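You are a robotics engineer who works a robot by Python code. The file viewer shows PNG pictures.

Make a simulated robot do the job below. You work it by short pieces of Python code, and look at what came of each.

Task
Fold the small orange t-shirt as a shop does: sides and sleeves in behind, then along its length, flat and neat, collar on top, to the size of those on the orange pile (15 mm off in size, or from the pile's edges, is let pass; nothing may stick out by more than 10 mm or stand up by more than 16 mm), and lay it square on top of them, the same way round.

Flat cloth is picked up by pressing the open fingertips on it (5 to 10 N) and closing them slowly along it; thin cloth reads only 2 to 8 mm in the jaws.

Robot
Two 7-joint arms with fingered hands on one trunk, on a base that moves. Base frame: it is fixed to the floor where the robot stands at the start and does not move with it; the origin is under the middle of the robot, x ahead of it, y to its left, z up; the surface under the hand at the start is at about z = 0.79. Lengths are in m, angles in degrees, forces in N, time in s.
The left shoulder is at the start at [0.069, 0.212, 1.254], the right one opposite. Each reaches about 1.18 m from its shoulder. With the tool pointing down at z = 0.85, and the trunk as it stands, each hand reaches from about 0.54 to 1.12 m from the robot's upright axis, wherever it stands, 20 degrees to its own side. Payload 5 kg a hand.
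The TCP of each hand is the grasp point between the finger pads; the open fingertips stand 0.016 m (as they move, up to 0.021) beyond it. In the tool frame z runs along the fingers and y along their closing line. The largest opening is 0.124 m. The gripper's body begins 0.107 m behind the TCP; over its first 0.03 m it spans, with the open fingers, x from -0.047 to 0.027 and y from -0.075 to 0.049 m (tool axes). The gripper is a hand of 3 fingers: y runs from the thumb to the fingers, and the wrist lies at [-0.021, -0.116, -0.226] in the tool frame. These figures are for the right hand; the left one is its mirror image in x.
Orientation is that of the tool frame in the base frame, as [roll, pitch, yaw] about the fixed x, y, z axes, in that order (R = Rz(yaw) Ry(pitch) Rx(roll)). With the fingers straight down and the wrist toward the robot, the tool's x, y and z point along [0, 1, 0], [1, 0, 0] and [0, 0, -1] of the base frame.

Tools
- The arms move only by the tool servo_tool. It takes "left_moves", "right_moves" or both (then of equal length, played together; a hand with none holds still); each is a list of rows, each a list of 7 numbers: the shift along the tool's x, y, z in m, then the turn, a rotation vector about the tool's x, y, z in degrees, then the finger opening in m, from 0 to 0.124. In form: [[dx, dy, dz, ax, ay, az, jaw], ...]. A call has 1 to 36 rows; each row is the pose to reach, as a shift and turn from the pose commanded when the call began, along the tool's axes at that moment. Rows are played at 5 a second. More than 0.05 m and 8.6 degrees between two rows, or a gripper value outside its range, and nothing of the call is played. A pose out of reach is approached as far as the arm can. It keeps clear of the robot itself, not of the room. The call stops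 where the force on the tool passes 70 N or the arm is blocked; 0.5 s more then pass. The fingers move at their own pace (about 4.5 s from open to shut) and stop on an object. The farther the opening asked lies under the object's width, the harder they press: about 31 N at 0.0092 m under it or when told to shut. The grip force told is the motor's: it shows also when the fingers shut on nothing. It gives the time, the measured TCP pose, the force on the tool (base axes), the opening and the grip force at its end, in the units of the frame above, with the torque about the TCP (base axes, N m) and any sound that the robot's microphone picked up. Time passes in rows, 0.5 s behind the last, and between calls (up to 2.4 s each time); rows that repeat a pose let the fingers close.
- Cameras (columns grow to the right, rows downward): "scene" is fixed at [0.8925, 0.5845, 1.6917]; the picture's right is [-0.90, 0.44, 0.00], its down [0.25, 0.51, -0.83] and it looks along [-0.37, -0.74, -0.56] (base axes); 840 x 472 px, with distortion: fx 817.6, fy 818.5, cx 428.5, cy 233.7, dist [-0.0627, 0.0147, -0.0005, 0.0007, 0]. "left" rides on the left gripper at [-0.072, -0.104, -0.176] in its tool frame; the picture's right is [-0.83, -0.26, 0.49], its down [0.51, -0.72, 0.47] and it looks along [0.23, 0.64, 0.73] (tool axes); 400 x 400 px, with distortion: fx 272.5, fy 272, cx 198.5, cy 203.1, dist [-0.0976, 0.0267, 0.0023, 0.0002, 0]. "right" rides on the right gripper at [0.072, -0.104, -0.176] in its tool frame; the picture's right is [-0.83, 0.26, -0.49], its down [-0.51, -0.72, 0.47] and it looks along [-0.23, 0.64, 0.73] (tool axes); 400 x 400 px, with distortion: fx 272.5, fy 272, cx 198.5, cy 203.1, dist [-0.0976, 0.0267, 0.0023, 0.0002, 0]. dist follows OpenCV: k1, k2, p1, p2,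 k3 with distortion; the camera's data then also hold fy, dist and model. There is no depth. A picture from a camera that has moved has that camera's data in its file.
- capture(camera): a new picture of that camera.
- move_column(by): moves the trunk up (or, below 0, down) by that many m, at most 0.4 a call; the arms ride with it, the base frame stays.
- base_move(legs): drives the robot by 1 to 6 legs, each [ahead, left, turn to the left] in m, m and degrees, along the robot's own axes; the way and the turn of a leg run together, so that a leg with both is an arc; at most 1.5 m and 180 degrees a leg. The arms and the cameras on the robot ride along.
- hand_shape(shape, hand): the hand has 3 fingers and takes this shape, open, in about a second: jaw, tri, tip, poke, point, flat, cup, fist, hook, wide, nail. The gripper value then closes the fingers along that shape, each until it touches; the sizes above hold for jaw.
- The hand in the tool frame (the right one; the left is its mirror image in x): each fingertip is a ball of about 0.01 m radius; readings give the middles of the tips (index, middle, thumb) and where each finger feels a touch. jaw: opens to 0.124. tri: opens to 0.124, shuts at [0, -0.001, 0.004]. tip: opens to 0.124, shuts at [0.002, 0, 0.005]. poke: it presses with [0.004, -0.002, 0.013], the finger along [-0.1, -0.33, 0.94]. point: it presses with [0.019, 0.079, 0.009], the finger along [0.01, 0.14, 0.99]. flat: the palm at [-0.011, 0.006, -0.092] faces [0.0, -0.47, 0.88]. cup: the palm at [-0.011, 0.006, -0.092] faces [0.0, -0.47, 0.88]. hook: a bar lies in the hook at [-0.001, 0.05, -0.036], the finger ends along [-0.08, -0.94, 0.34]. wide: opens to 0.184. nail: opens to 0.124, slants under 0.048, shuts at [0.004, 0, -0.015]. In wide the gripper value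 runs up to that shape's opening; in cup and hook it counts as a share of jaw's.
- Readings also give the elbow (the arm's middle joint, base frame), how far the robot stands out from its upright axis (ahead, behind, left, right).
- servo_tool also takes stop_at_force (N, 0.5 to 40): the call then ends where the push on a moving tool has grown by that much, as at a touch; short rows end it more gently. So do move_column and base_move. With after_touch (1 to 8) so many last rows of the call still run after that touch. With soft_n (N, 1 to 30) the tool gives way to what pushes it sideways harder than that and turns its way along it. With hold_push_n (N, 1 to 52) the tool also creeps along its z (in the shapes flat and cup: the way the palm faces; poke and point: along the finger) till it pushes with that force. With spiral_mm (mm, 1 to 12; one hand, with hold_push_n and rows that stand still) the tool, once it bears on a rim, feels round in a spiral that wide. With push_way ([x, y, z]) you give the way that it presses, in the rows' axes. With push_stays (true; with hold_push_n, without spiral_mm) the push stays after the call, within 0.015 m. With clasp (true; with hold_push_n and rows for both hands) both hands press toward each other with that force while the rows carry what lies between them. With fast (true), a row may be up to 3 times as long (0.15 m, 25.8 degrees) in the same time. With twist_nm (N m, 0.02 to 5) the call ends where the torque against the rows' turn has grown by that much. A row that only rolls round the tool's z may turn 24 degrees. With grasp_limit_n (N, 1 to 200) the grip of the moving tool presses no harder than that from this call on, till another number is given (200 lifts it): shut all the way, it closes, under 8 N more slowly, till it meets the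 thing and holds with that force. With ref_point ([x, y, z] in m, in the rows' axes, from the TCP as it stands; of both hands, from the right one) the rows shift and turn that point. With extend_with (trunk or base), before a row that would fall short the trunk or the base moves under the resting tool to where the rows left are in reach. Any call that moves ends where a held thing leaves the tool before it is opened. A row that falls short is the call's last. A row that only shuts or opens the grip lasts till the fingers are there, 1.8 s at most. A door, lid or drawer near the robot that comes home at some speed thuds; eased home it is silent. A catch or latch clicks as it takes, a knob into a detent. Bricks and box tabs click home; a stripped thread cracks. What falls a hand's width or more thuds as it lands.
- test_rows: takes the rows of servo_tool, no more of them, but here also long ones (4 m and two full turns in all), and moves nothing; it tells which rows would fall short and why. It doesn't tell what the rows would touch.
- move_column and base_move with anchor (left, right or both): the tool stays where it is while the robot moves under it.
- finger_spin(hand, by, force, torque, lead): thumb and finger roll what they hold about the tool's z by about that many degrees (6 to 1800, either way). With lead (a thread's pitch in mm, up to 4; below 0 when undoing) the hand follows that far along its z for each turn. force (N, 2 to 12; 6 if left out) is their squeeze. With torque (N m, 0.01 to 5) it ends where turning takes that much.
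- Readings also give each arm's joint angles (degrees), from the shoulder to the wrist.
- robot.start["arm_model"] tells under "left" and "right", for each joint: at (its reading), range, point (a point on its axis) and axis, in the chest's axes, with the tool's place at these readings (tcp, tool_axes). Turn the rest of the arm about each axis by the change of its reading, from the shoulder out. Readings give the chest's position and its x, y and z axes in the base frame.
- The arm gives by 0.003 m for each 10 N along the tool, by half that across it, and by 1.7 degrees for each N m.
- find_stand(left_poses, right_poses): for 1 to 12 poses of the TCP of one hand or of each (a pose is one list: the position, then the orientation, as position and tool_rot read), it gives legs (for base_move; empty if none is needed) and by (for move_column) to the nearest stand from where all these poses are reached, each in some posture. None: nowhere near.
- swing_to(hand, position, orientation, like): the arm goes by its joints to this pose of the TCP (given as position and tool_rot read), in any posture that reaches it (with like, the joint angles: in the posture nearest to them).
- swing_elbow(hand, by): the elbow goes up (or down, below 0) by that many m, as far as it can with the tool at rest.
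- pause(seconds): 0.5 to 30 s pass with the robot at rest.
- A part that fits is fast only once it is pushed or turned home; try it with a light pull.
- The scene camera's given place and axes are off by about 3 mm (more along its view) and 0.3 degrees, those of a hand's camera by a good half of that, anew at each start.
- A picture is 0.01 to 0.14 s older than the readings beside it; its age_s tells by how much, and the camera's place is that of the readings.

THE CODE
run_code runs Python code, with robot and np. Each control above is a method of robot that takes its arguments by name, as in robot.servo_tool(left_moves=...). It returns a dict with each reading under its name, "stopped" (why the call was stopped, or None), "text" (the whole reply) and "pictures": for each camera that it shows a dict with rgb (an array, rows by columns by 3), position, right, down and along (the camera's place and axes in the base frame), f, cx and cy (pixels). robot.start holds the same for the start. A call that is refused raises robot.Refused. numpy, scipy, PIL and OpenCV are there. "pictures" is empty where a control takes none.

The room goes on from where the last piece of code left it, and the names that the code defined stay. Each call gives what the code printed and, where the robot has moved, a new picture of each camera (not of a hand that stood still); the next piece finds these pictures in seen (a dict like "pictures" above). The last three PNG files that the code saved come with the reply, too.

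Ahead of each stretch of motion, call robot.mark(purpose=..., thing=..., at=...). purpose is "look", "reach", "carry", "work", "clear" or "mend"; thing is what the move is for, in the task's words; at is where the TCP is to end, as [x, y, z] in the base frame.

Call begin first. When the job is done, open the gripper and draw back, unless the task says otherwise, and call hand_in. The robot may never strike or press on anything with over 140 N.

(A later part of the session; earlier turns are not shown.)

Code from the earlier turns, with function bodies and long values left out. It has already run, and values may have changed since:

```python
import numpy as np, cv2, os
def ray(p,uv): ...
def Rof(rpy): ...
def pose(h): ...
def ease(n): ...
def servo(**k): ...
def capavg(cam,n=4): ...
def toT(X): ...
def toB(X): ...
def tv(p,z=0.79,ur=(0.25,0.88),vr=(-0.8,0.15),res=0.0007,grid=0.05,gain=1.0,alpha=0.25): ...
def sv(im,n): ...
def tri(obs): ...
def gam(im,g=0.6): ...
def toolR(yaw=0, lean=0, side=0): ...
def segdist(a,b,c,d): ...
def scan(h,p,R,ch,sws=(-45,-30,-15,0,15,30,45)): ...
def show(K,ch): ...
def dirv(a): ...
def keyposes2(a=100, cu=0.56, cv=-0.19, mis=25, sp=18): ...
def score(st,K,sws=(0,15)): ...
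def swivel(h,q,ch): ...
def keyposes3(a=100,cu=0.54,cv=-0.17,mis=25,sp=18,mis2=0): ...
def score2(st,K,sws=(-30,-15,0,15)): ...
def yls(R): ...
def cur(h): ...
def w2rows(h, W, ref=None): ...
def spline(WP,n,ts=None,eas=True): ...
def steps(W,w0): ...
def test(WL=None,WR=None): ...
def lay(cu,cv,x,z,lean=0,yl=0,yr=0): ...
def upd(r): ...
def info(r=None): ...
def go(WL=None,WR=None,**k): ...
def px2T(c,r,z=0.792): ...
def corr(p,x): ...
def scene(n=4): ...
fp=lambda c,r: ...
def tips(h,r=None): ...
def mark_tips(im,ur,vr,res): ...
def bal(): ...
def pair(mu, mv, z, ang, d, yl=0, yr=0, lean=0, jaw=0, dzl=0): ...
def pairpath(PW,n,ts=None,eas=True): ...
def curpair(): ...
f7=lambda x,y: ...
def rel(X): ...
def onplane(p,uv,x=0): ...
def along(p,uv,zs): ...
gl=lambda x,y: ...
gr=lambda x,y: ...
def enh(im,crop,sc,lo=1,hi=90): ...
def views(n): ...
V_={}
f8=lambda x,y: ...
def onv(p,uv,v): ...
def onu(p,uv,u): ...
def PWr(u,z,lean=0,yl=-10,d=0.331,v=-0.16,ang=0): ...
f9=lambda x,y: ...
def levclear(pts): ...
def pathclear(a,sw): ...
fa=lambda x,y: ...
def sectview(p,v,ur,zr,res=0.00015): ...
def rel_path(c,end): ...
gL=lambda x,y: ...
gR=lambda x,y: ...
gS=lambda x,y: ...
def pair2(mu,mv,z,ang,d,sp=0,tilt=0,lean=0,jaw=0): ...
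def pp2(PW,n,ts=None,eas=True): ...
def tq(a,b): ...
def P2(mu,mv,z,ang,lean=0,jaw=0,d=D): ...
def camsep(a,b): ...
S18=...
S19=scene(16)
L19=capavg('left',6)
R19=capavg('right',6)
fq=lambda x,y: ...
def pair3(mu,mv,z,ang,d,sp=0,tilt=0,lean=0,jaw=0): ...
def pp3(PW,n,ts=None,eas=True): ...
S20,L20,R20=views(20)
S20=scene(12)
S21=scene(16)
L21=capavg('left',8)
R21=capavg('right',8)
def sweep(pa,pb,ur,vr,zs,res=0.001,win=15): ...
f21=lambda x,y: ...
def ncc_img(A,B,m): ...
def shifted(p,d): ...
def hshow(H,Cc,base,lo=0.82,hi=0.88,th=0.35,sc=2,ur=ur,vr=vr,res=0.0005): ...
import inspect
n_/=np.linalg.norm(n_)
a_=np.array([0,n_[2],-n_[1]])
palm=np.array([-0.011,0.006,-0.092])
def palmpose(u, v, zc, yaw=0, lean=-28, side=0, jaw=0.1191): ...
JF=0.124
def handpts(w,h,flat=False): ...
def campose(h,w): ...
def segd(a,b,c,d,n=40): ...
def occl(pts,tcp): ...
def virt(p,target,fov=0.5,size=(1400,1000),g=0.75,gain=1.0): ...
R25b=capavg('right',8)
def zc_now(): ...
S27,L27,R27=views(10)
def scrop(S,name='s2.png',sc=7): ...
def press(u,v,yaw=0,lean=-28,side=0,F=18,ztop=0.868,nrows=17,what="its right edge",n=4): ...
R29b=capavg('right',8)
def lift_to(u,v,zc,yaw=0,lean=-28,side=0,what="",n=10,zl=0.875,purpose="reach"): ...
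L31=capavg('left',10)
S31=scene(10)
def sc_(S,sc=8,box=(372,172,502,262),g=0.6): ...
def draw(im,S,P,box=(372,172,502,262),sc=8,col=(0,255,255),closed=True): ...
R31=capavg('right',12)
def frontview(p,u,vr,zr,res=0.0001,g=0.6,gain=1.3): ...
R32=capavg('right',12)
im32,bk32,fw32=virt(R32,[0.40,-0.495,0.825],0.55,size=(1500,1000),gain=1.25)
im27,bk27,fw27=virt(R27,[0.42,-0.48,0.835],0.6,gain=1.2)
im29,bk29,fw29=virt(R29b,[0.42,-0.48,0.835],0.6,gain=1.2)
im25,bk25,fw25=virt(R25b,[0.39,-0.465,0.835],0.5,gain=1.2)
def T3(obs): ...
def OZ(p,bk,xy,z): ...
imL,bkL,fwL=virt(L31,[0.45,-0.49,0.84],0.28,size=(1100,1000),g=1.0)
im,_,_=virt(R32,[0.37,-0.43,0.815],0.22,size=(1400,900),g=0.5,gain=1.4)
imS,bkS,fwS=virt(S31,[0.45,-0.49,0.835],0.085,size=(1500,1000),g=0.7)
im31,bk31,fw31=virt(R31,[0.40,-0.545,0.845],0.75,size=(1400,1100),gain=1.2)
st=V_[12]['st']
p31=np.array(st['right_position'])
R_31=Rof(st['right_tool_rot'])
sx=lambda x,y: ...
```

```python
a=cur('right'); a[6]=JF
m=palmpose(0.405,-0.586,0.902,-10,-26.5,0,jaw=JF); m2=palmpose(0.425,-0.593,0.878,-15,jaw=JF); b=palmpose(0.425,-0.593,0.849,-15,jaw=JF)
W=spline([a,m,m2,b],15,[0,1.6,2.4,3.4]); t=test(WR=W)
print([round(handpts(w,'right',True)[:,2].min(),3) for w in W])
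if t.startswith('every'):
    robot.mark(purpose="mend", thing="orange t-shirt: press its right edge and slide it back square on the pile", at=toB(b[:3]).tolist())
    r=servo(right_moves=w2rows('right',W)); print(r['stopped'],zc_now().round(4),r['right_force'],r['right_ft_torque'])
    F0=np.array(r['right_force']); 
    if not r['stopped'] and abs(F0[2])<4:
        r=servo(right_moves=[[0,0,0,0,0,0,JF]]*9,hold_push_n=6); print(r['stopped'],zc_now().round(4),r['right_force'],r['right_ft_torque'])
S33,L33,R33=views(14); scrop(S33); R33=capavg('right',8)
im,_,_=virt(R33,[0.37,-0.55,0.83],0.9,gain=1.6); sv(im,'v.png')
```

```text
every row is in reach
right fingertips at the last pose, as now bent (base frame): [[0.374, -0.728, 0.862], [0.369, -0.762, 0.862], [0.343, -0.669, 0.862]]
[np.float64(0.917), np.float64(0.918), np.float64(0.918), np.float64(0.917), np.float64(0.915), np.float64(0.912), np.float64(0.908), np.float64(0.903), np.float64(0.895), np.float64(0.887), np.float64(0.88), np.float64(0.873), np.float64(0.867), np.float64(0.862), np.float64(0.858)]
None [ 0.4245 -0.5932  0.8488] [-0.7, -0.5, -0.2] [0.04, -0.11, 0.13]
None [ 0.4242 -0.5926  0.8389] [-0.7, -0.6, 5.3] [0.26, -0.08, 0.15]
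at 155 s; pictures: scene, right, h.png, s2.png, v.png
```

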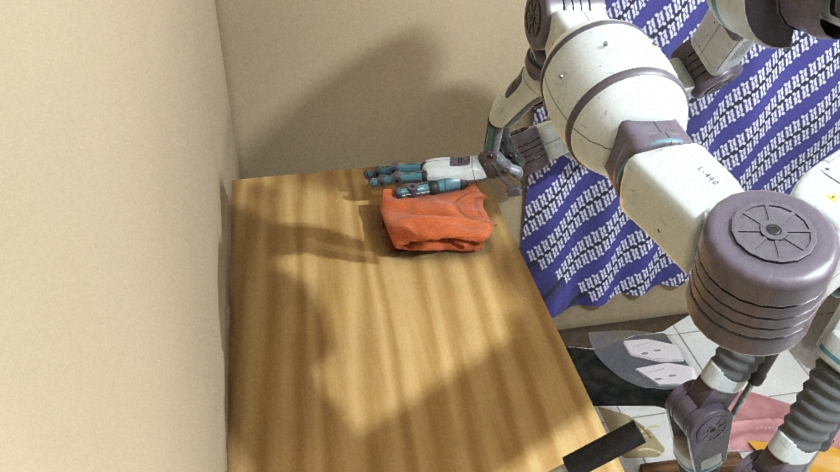

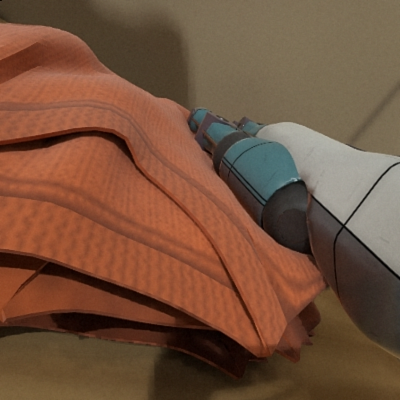

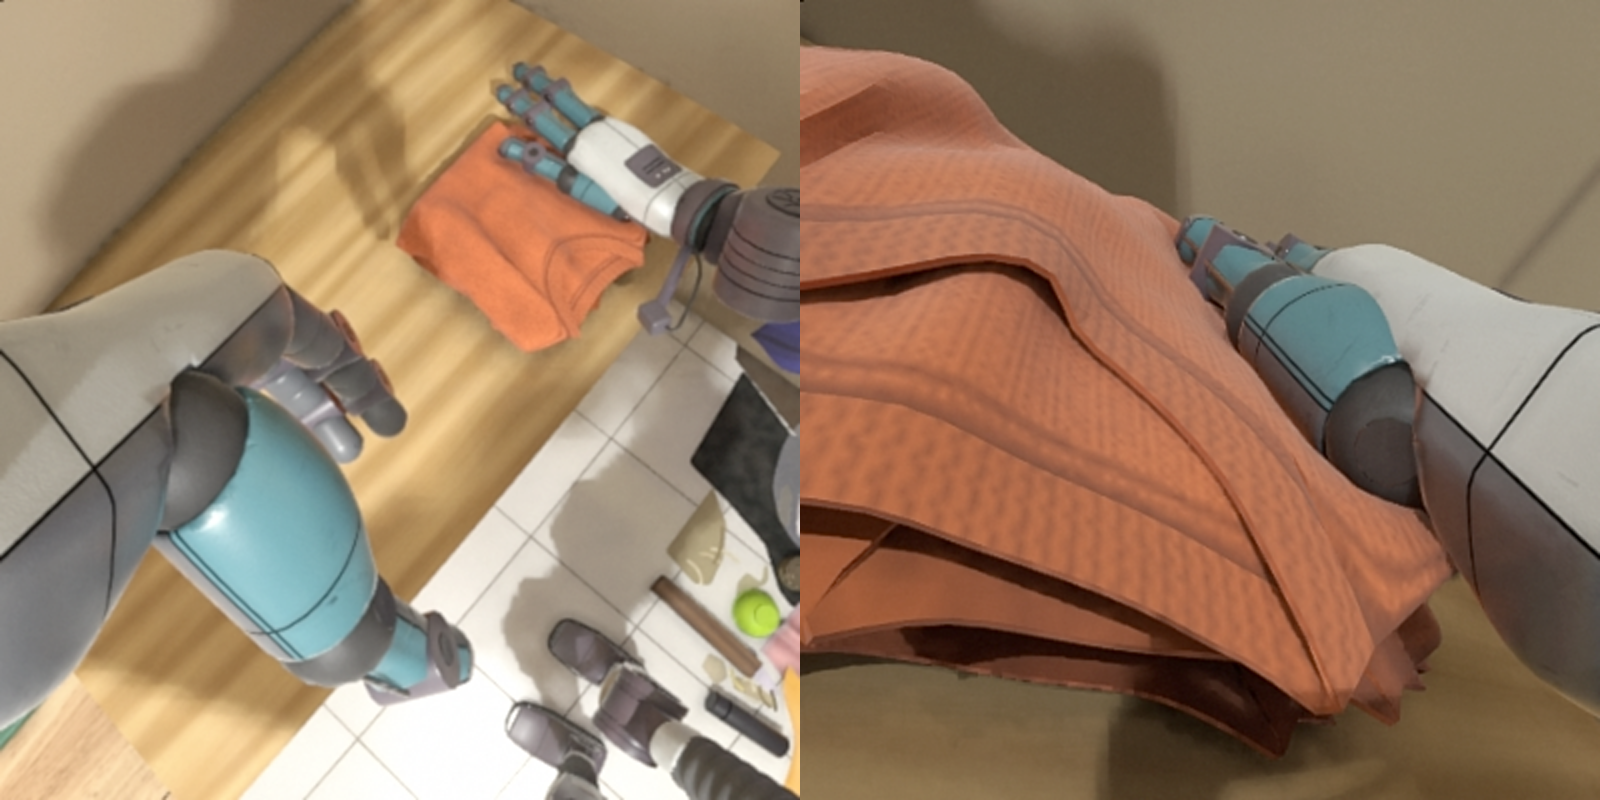

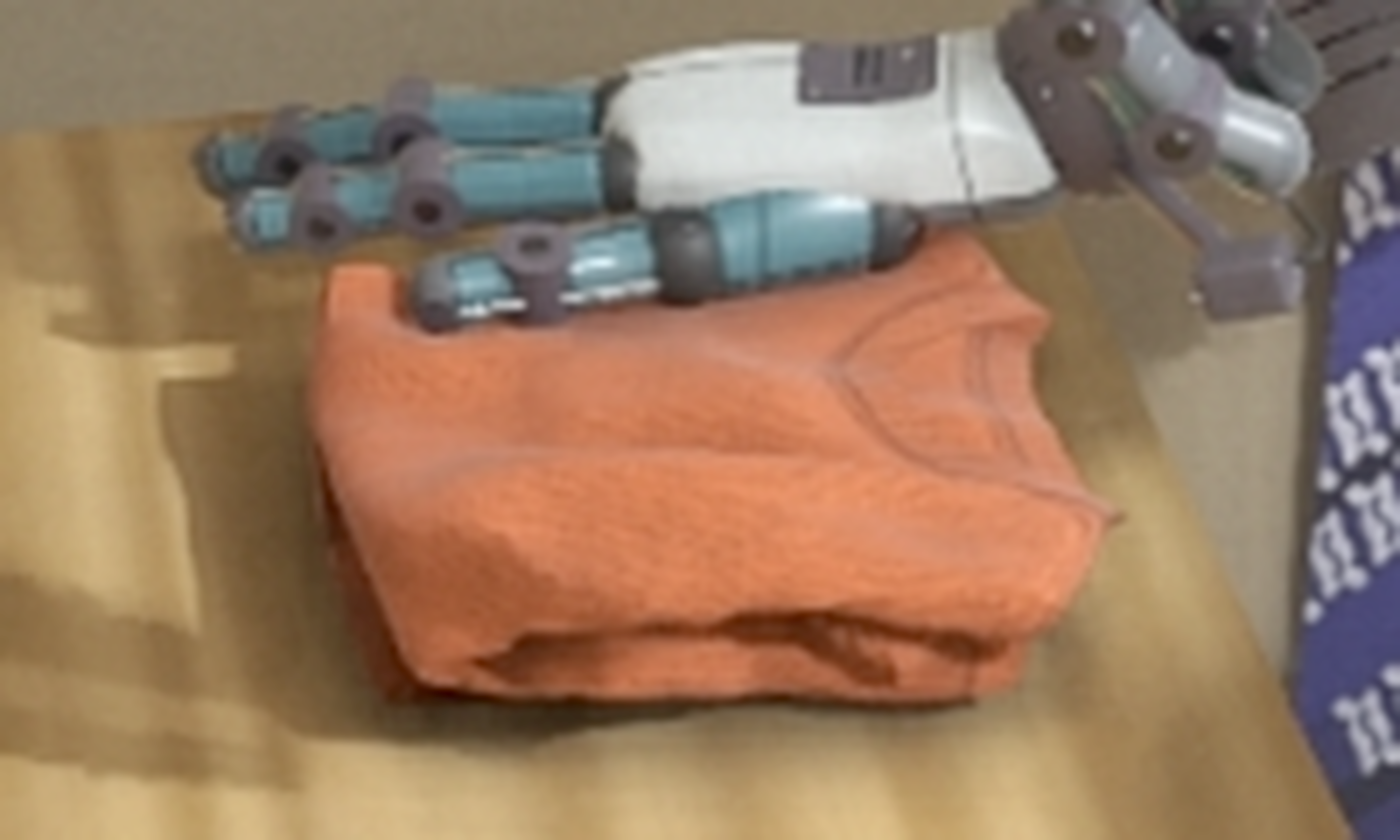

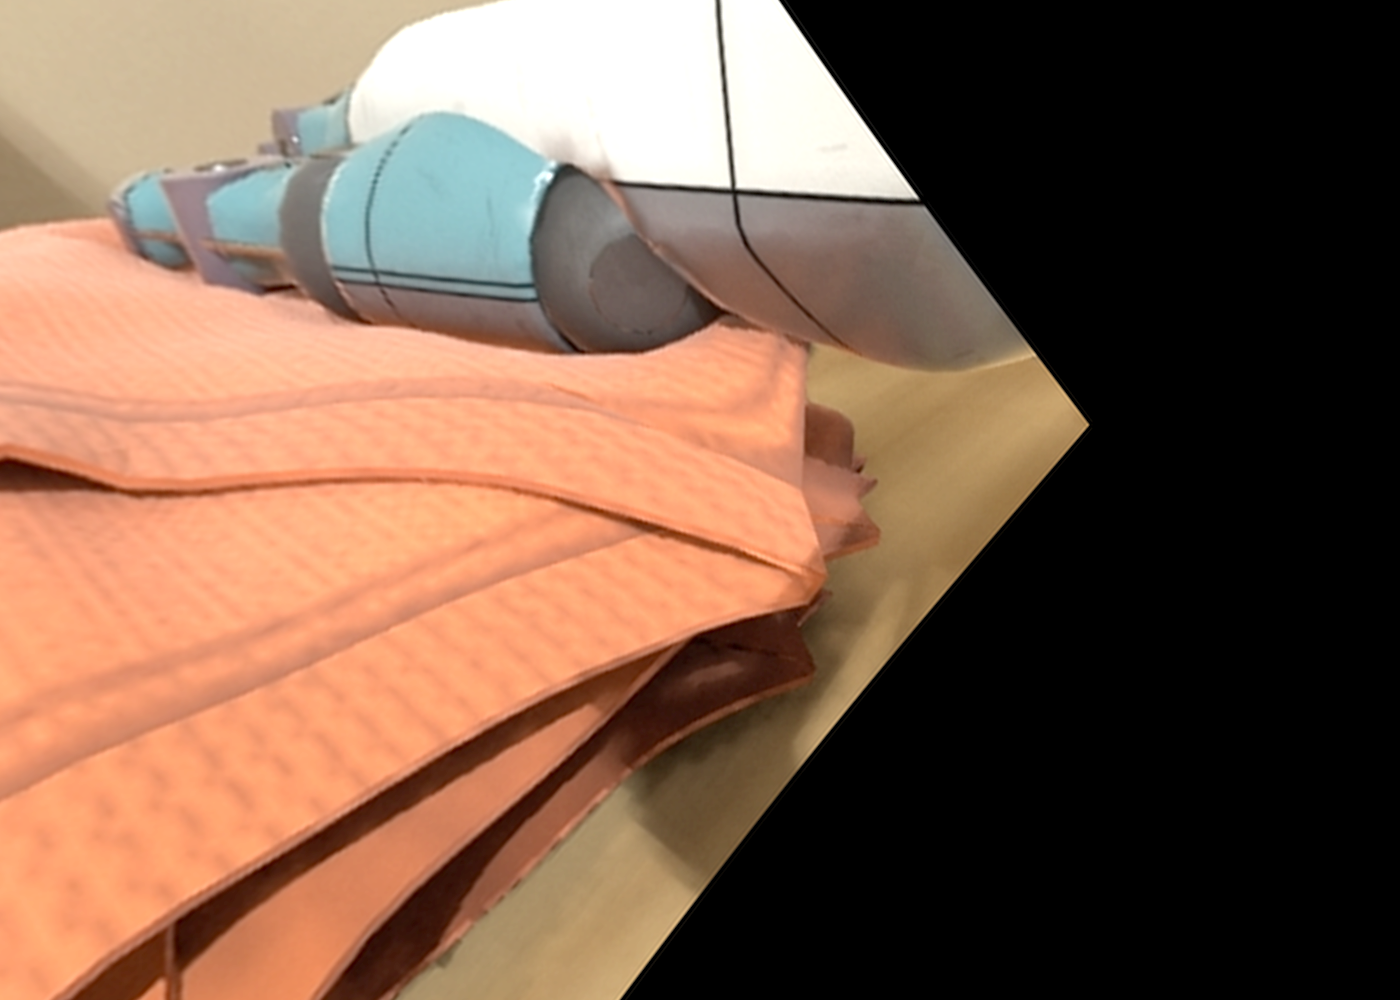

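```python
def drag(du,dv,F,n=6,hold=1):
    R=pose('right')[1]; d=R.inv().apply(toB([du,dv,0])-toB([0,0,0]))
    rows=[list(d*e)+[0,0,0,JF] for e in ease(n)]+[list(d)+[0,0,0,JF]]*hold
    r=servo(right_moves=[[float(x) for x in w] for w in rows],hold_push_n=F); print(r['stopped'],zc_now().round(4),r['right_force'],r['right_ft_torque']); return r
robot.mark(purpose="mend", thing="orange t-shirt: slide it back square on the pile", at=toB(palmpose(0.425,-0.603,0.84,-15)[:3]).tolist())
r=drag(0,-0.010,4)
S34,L34,R34=views(15); R34=capavg('right',8)
sv(np.hstack([sc_(S33,7),sc_(S34,7)]),'a.png')
sv(np.vstack([frontview(p,0.35,(-0.62,-0.45),(0.785,0.87),0.00015,gain=1.6) for p in (R33,R34)]),'b.png')
L34=capavg('left',8)
sv(np.hstack([gam(tv(p,z=0.84,ur=(0.31,0.59),vr=(-0.64,-0.36),res=0.00035,grid=0.05),0.9) for p in (L33,L34)]),'c.png')
```

```text
None [ 0.4241 -0.6021  0.8392] [-0.3, 0.9, 3.6] [0.11, -0.05, 0.11]
at 158 s; pictures: scene, right, a.png, b.png, c.png
```

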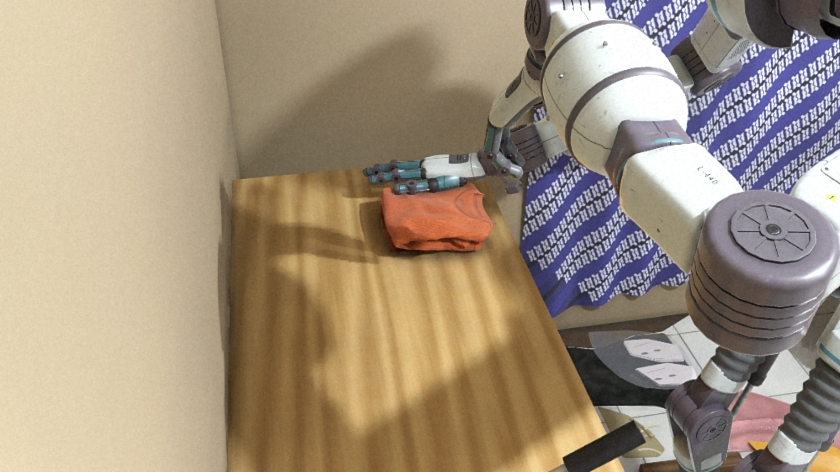

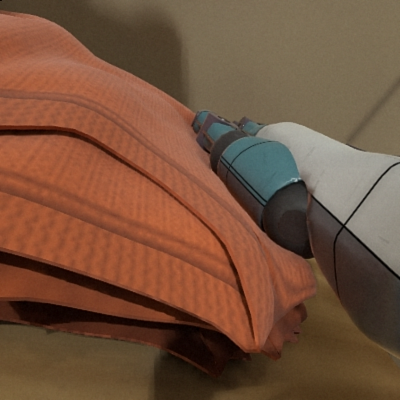

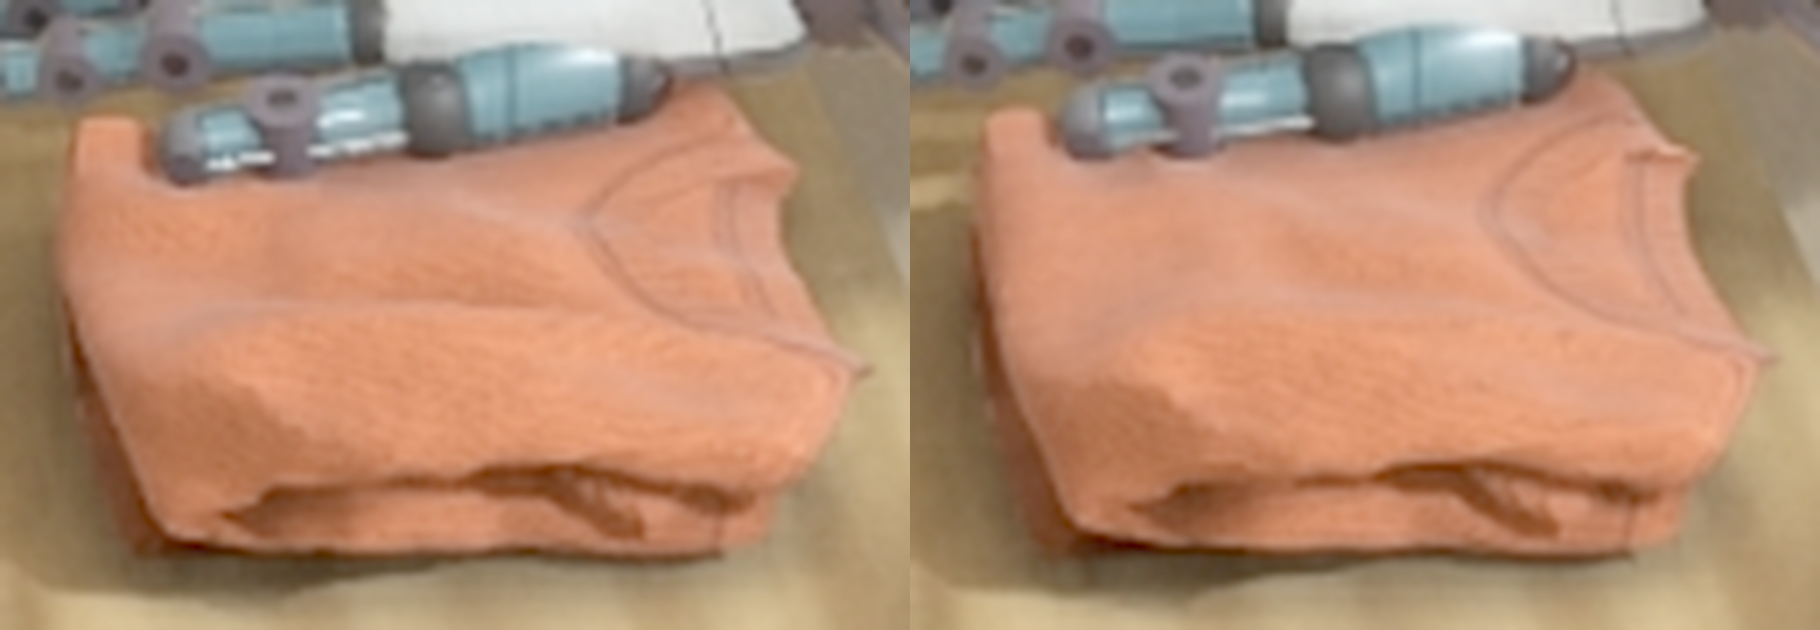

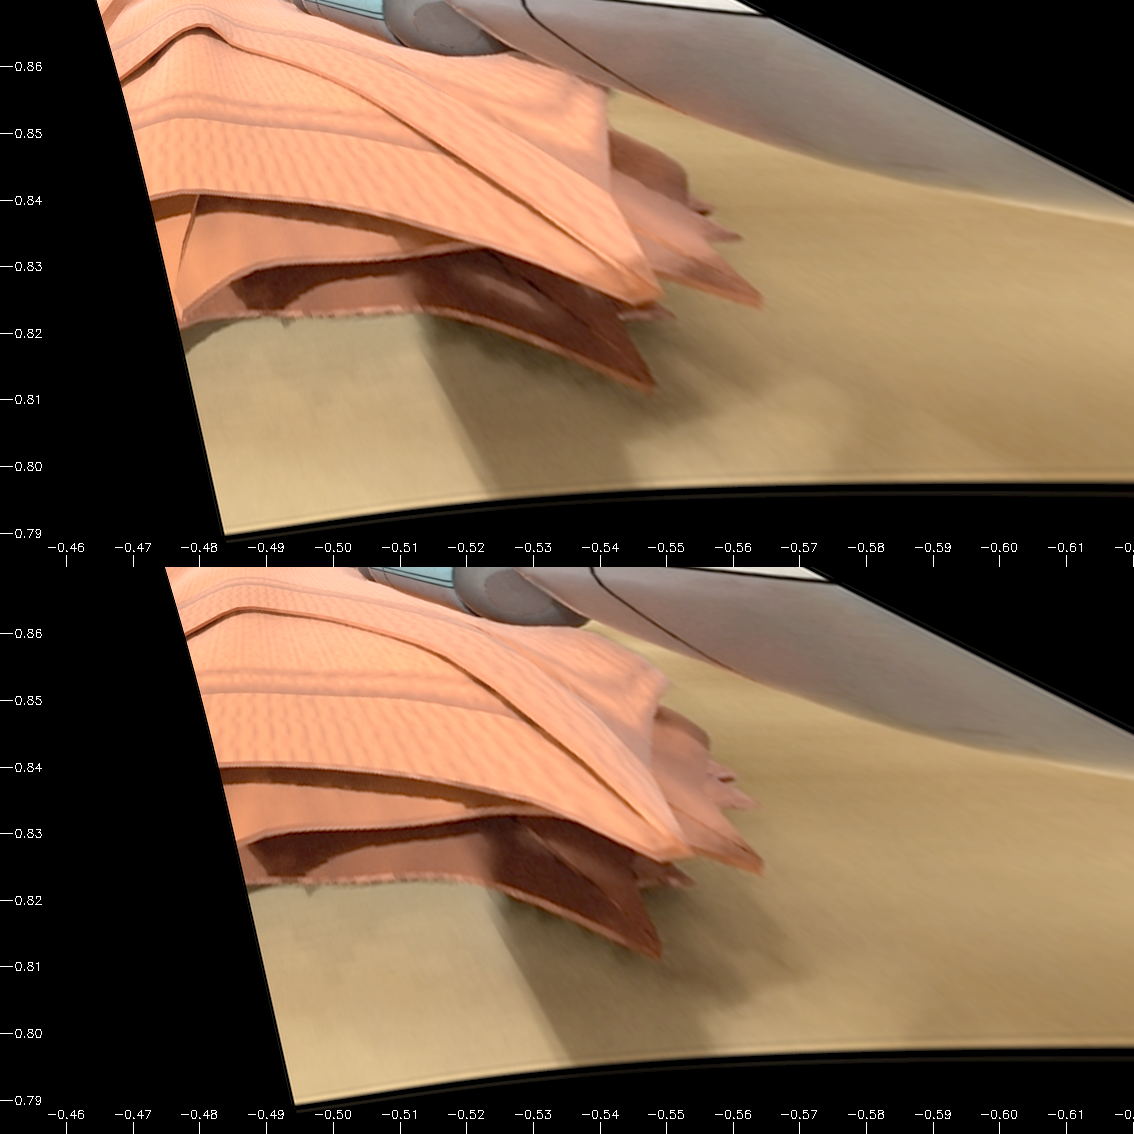

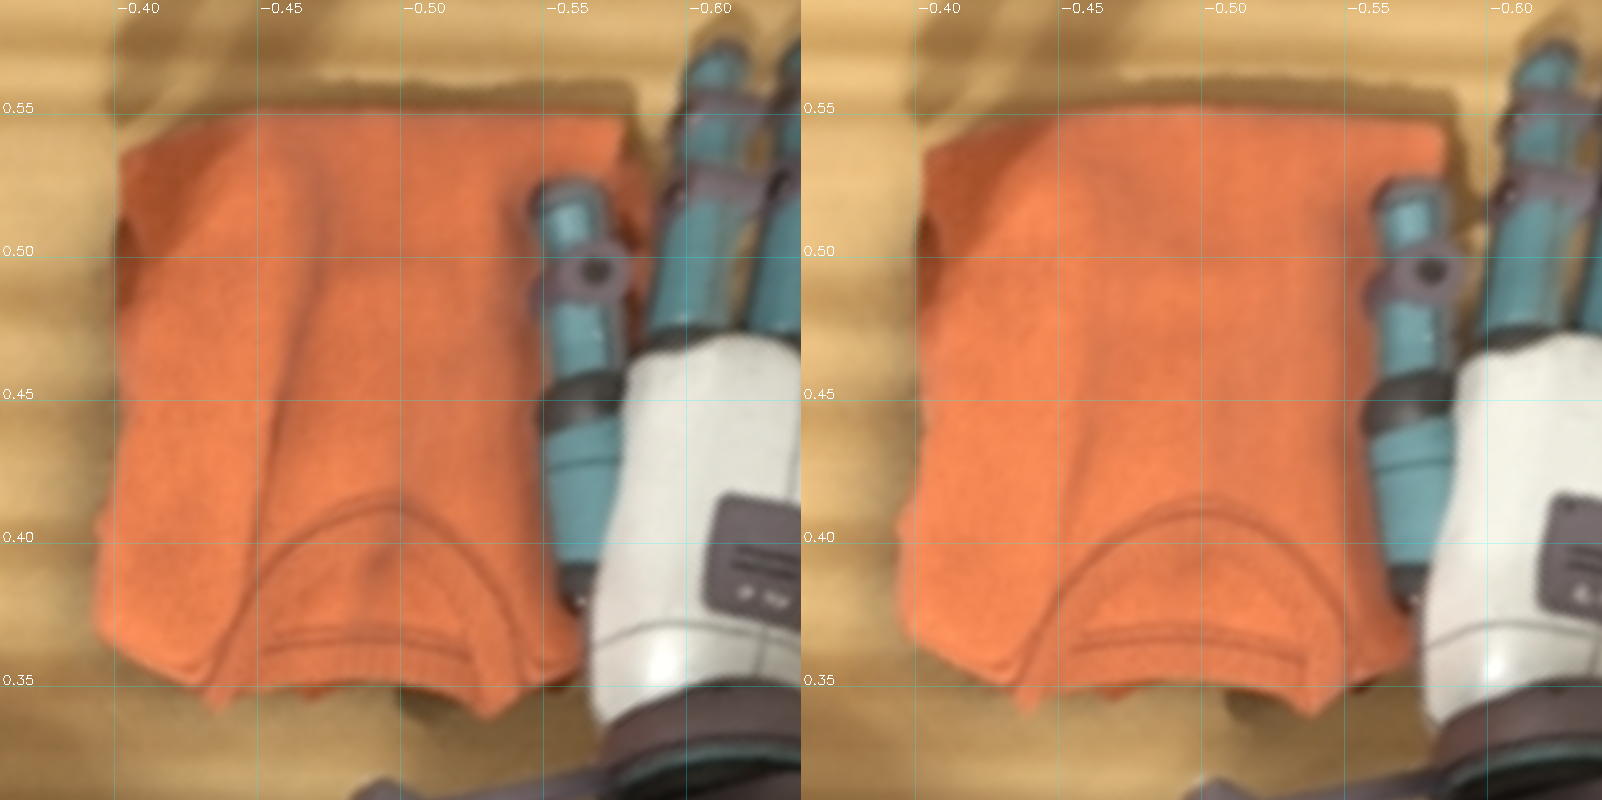

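```python
robot.mark(purpose="mend", thing="orange t-shirt: slide it back square on the pile", at=toB(palmpose(0.425,-0.615,0.84,-15)[:3]).tolist())
r=drag(0,-0.012,4,n=7)
S35,L35,R35=views(16); R35=capavg('right',8); L35=capavg('left',8); S35=scene(8)
sv(np.hstack([sc_(S34,7),sc_(S35,7)]),'a.png')
sv(np.vstack([frontview(p,0.35,(-0.62,-0.45),(0.785,0.87),0.00015,gain=1.6) for p in (R34,R35)]),'b.png')
sv(np.hstack([gam(tv(p,z=0.84,ur=(0.31,0.59),vr=(-0.64,-0.36),res=0.00035,grid=0.05),0.9) for p in (L34,L35)]),'c.png')
```

```text
None [ 0.4244 -0.6156  0.838 ] [-0.2, -1.3, 2.6] [0.24, -0.06, 0.16]
at 160 s; pictures: scene, right, a.png, b.png, c.png
```

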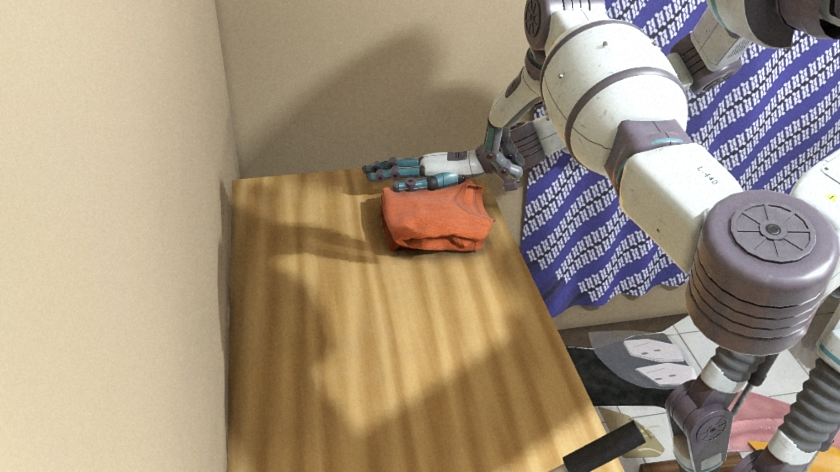

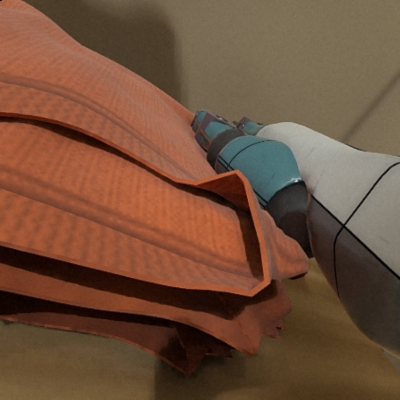

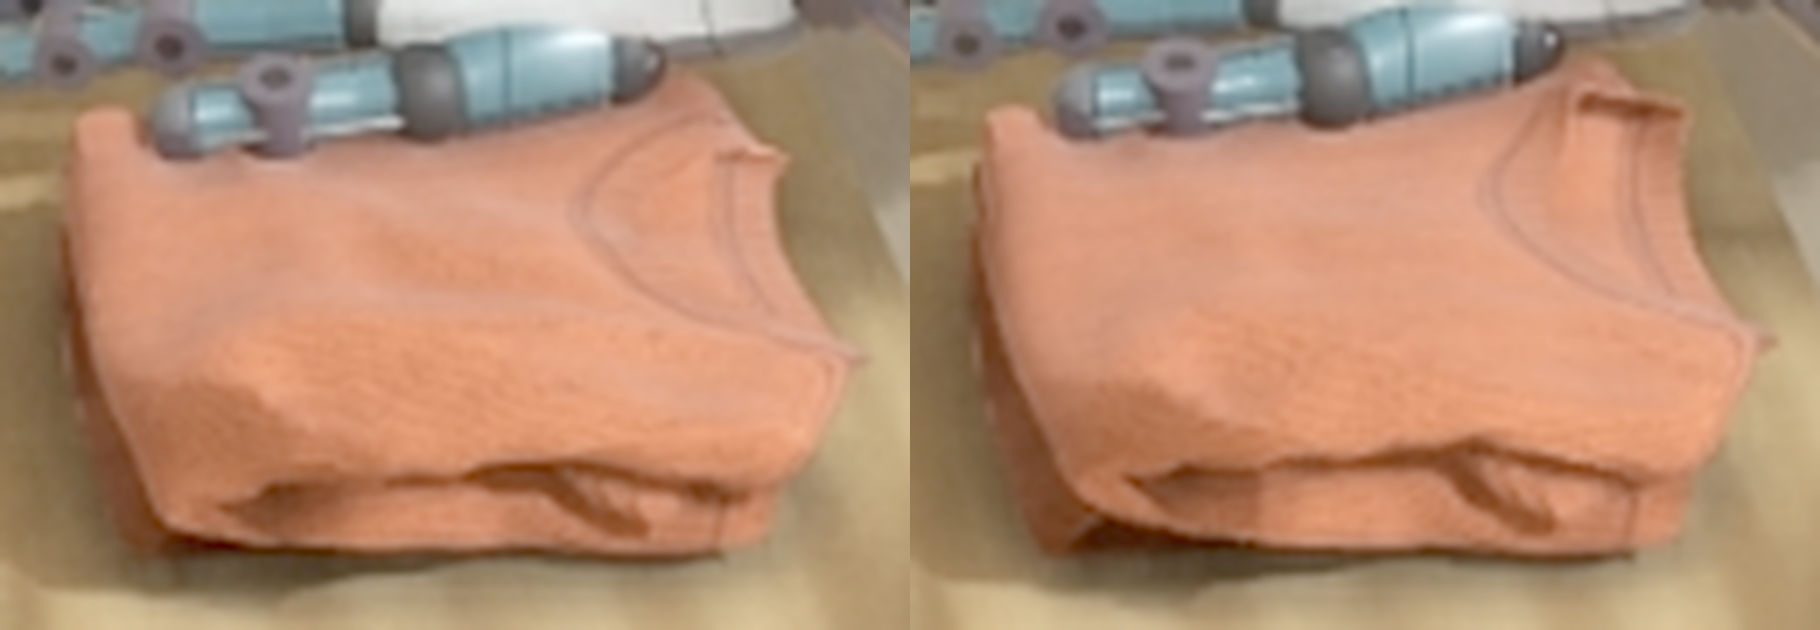

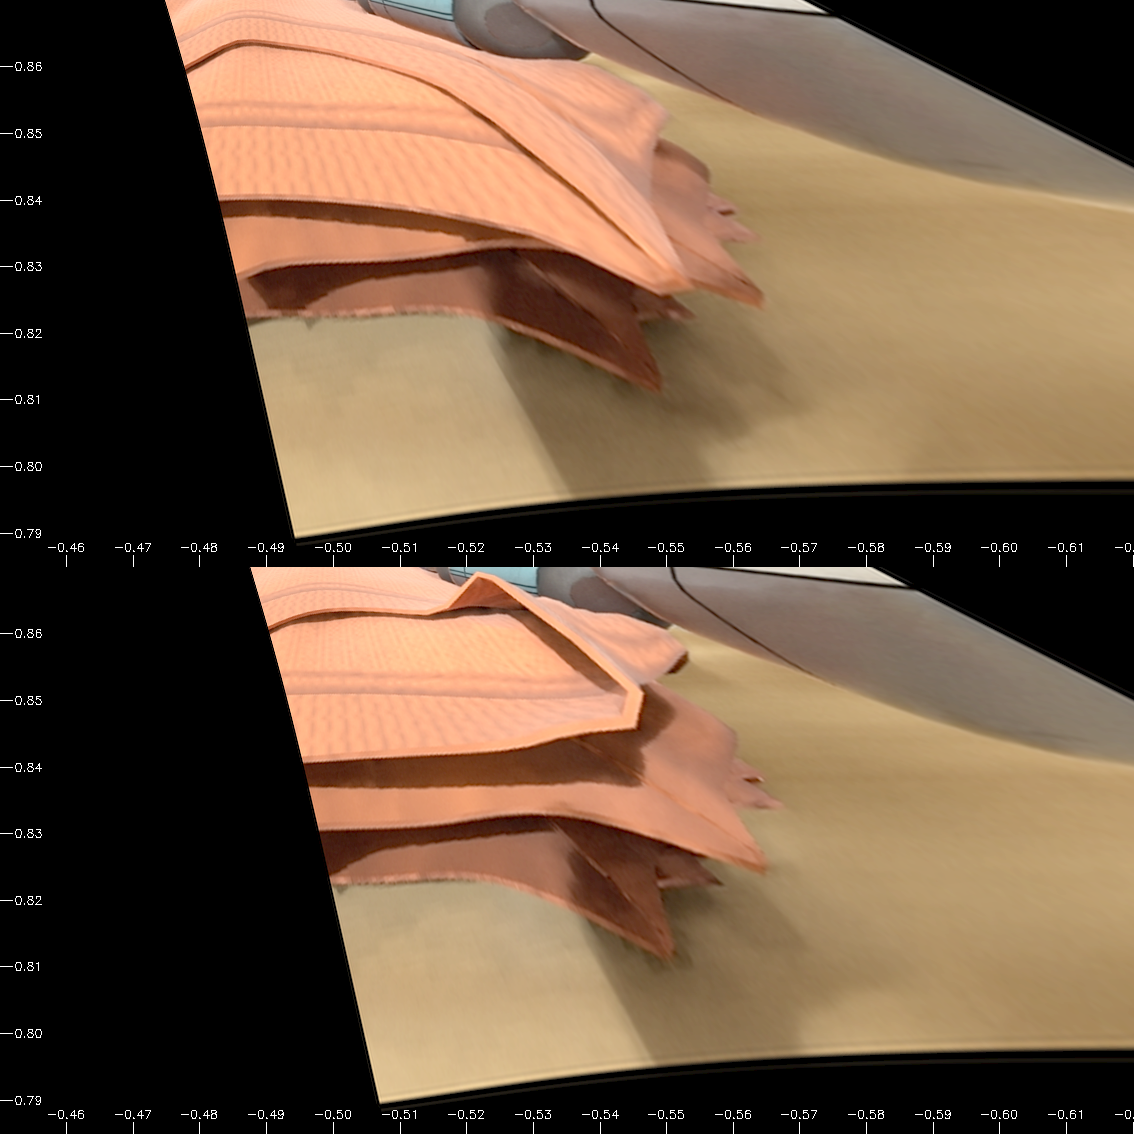

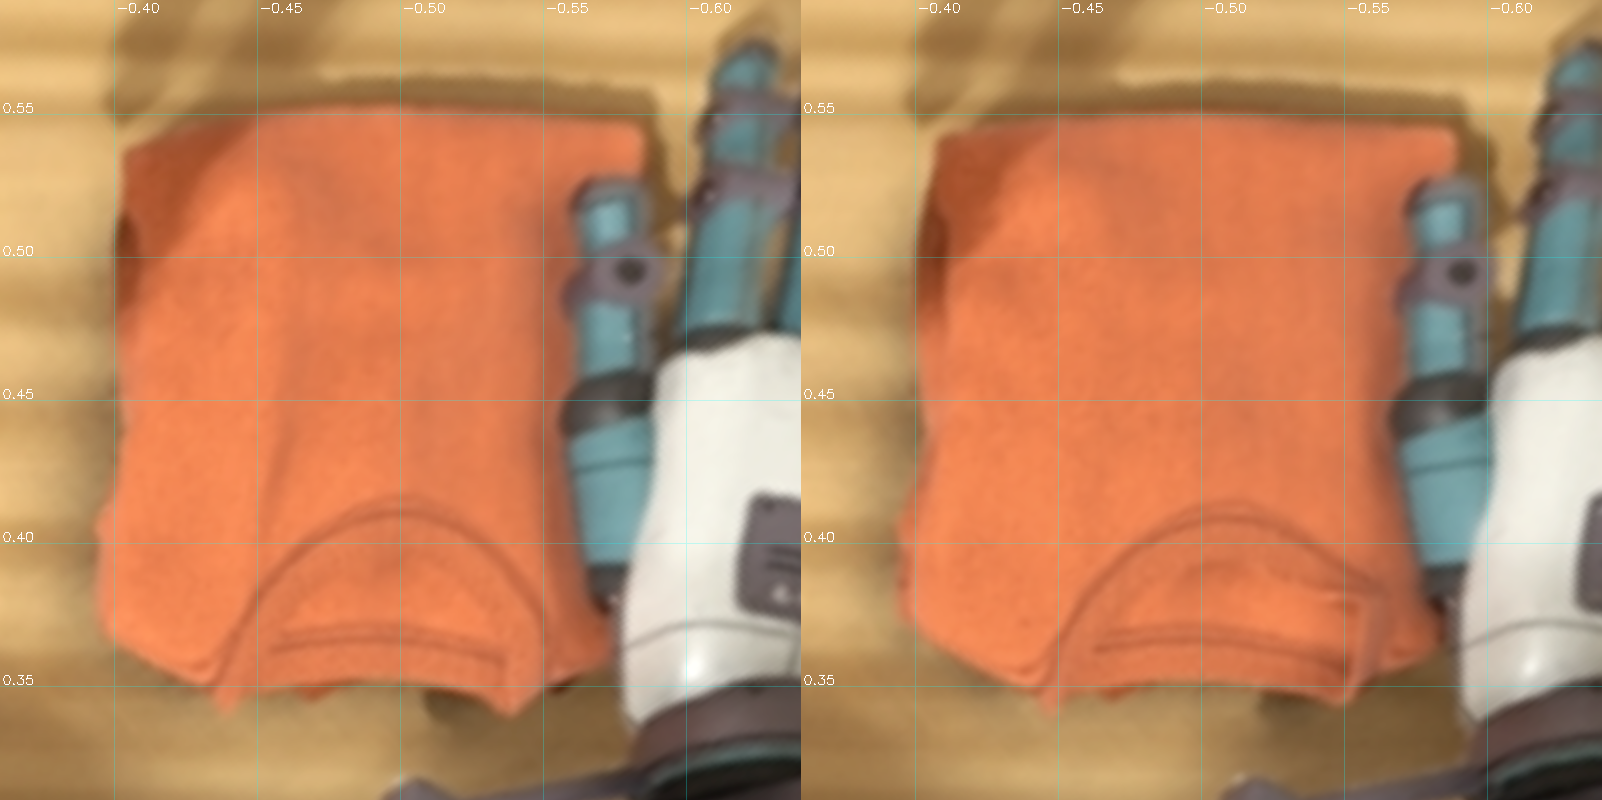

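```python
import linecache
ks=[k for k in linecache.cache if not k.startswith('/')]
print(len(ks),ks[-25:])
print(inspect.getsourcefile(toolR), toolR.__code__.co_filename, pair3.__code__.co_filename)
```

```text
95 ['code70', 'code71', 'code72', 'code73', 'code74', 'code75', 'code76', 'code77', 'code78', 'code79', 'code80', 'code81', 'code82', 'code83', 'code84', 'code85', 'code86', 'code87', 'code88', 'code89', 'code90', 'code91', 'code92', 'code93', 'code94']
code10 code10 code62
at 160 s; pictures: none, as the robot has not moved
```

```python
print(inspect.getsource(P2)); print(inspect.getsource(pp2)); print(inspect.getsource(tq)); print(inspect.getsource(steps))
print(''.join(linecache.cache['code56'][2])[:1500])
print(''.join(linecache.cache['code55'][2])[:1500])
sv(np.hstack([gam(cv2.resize(S['rgb'][80:280,370:530],None,fx=4,fy=4,interpolation=cv2.INTER_LANCZOS4),0.7) for S in (S19,S20,S21)]),'a.png')
sv(np.vstack([np.hstack([gam(cv2.resize(p['rgb'],None,fx=1.5,fy=1.5,interpolation=cv2.INTER_CUBIC),0.7) for p in ps]) for ps in ((L19,L20,L21),(R19,R20,R21))]),'b.png')
sv(gam(cv2.resize(S18['rgb'][110:380,260:500],None,fx=4,fy=4,interpolation=cv2.INTER_LANCZOS4),0.7),'c.png')
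```

```text
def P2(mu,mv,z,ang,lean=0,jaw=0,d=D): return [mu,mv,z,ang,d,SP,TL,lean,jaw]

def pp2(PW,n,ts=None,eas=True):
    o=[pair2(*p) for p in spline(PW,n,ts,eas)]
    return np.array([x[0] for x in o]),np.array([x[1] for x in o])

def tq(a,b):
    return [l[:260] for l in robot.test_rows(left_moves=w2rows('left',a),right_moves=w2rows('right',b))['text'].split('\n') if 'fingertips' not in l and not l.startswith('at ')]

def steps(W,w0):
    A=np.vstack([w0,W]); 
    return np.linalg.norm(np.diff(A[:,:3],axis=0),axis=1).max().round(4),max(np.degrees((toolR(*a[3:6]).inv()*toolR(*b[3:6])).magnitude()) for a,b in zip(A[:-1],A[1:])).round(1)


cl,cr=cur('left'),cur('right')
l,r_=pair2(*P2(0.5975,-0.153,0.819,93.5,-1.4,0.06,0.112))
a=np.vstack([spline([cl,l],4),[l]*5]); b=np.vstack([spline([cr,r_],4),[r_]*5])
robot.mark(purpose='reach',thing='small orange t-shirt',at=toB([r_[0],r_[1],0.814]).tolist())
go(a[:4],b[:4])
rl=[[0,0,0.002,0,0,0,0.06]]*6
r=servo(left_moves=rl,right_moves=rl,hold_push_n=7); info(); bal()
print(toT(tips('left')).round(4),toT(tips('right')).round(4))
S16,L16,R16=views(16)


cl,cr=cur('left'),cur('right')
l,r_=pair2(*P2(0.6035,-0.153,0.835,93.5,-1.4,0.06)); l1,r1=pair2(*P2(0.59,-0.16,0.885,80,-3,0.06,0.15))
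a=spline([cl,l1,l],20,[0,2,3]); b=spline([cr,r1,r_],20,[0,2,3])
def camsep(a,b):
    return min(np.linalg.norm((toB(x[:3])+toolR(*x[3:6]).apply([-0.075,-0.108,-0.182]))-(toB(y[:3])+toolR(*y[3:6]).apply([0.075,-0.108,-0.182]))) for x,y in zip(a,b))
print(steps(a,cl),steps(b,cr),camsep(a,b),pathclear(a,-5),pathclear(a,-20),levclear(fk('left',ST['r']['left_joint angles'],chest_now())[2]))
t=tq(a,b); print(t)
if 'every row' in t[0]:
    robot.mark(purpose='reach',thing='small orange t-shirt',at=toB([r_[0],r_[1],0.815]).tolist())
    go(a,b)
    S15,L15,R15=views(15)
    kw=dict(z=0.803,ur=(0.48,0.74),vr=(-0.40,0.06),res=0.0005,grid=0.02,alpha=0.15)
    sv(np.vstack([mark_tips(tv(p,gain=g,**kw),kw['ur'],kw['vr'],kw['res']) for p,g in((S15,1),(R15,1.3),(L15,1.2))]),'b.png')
at 160 s; pictures: a.png, b.png, c.png
```

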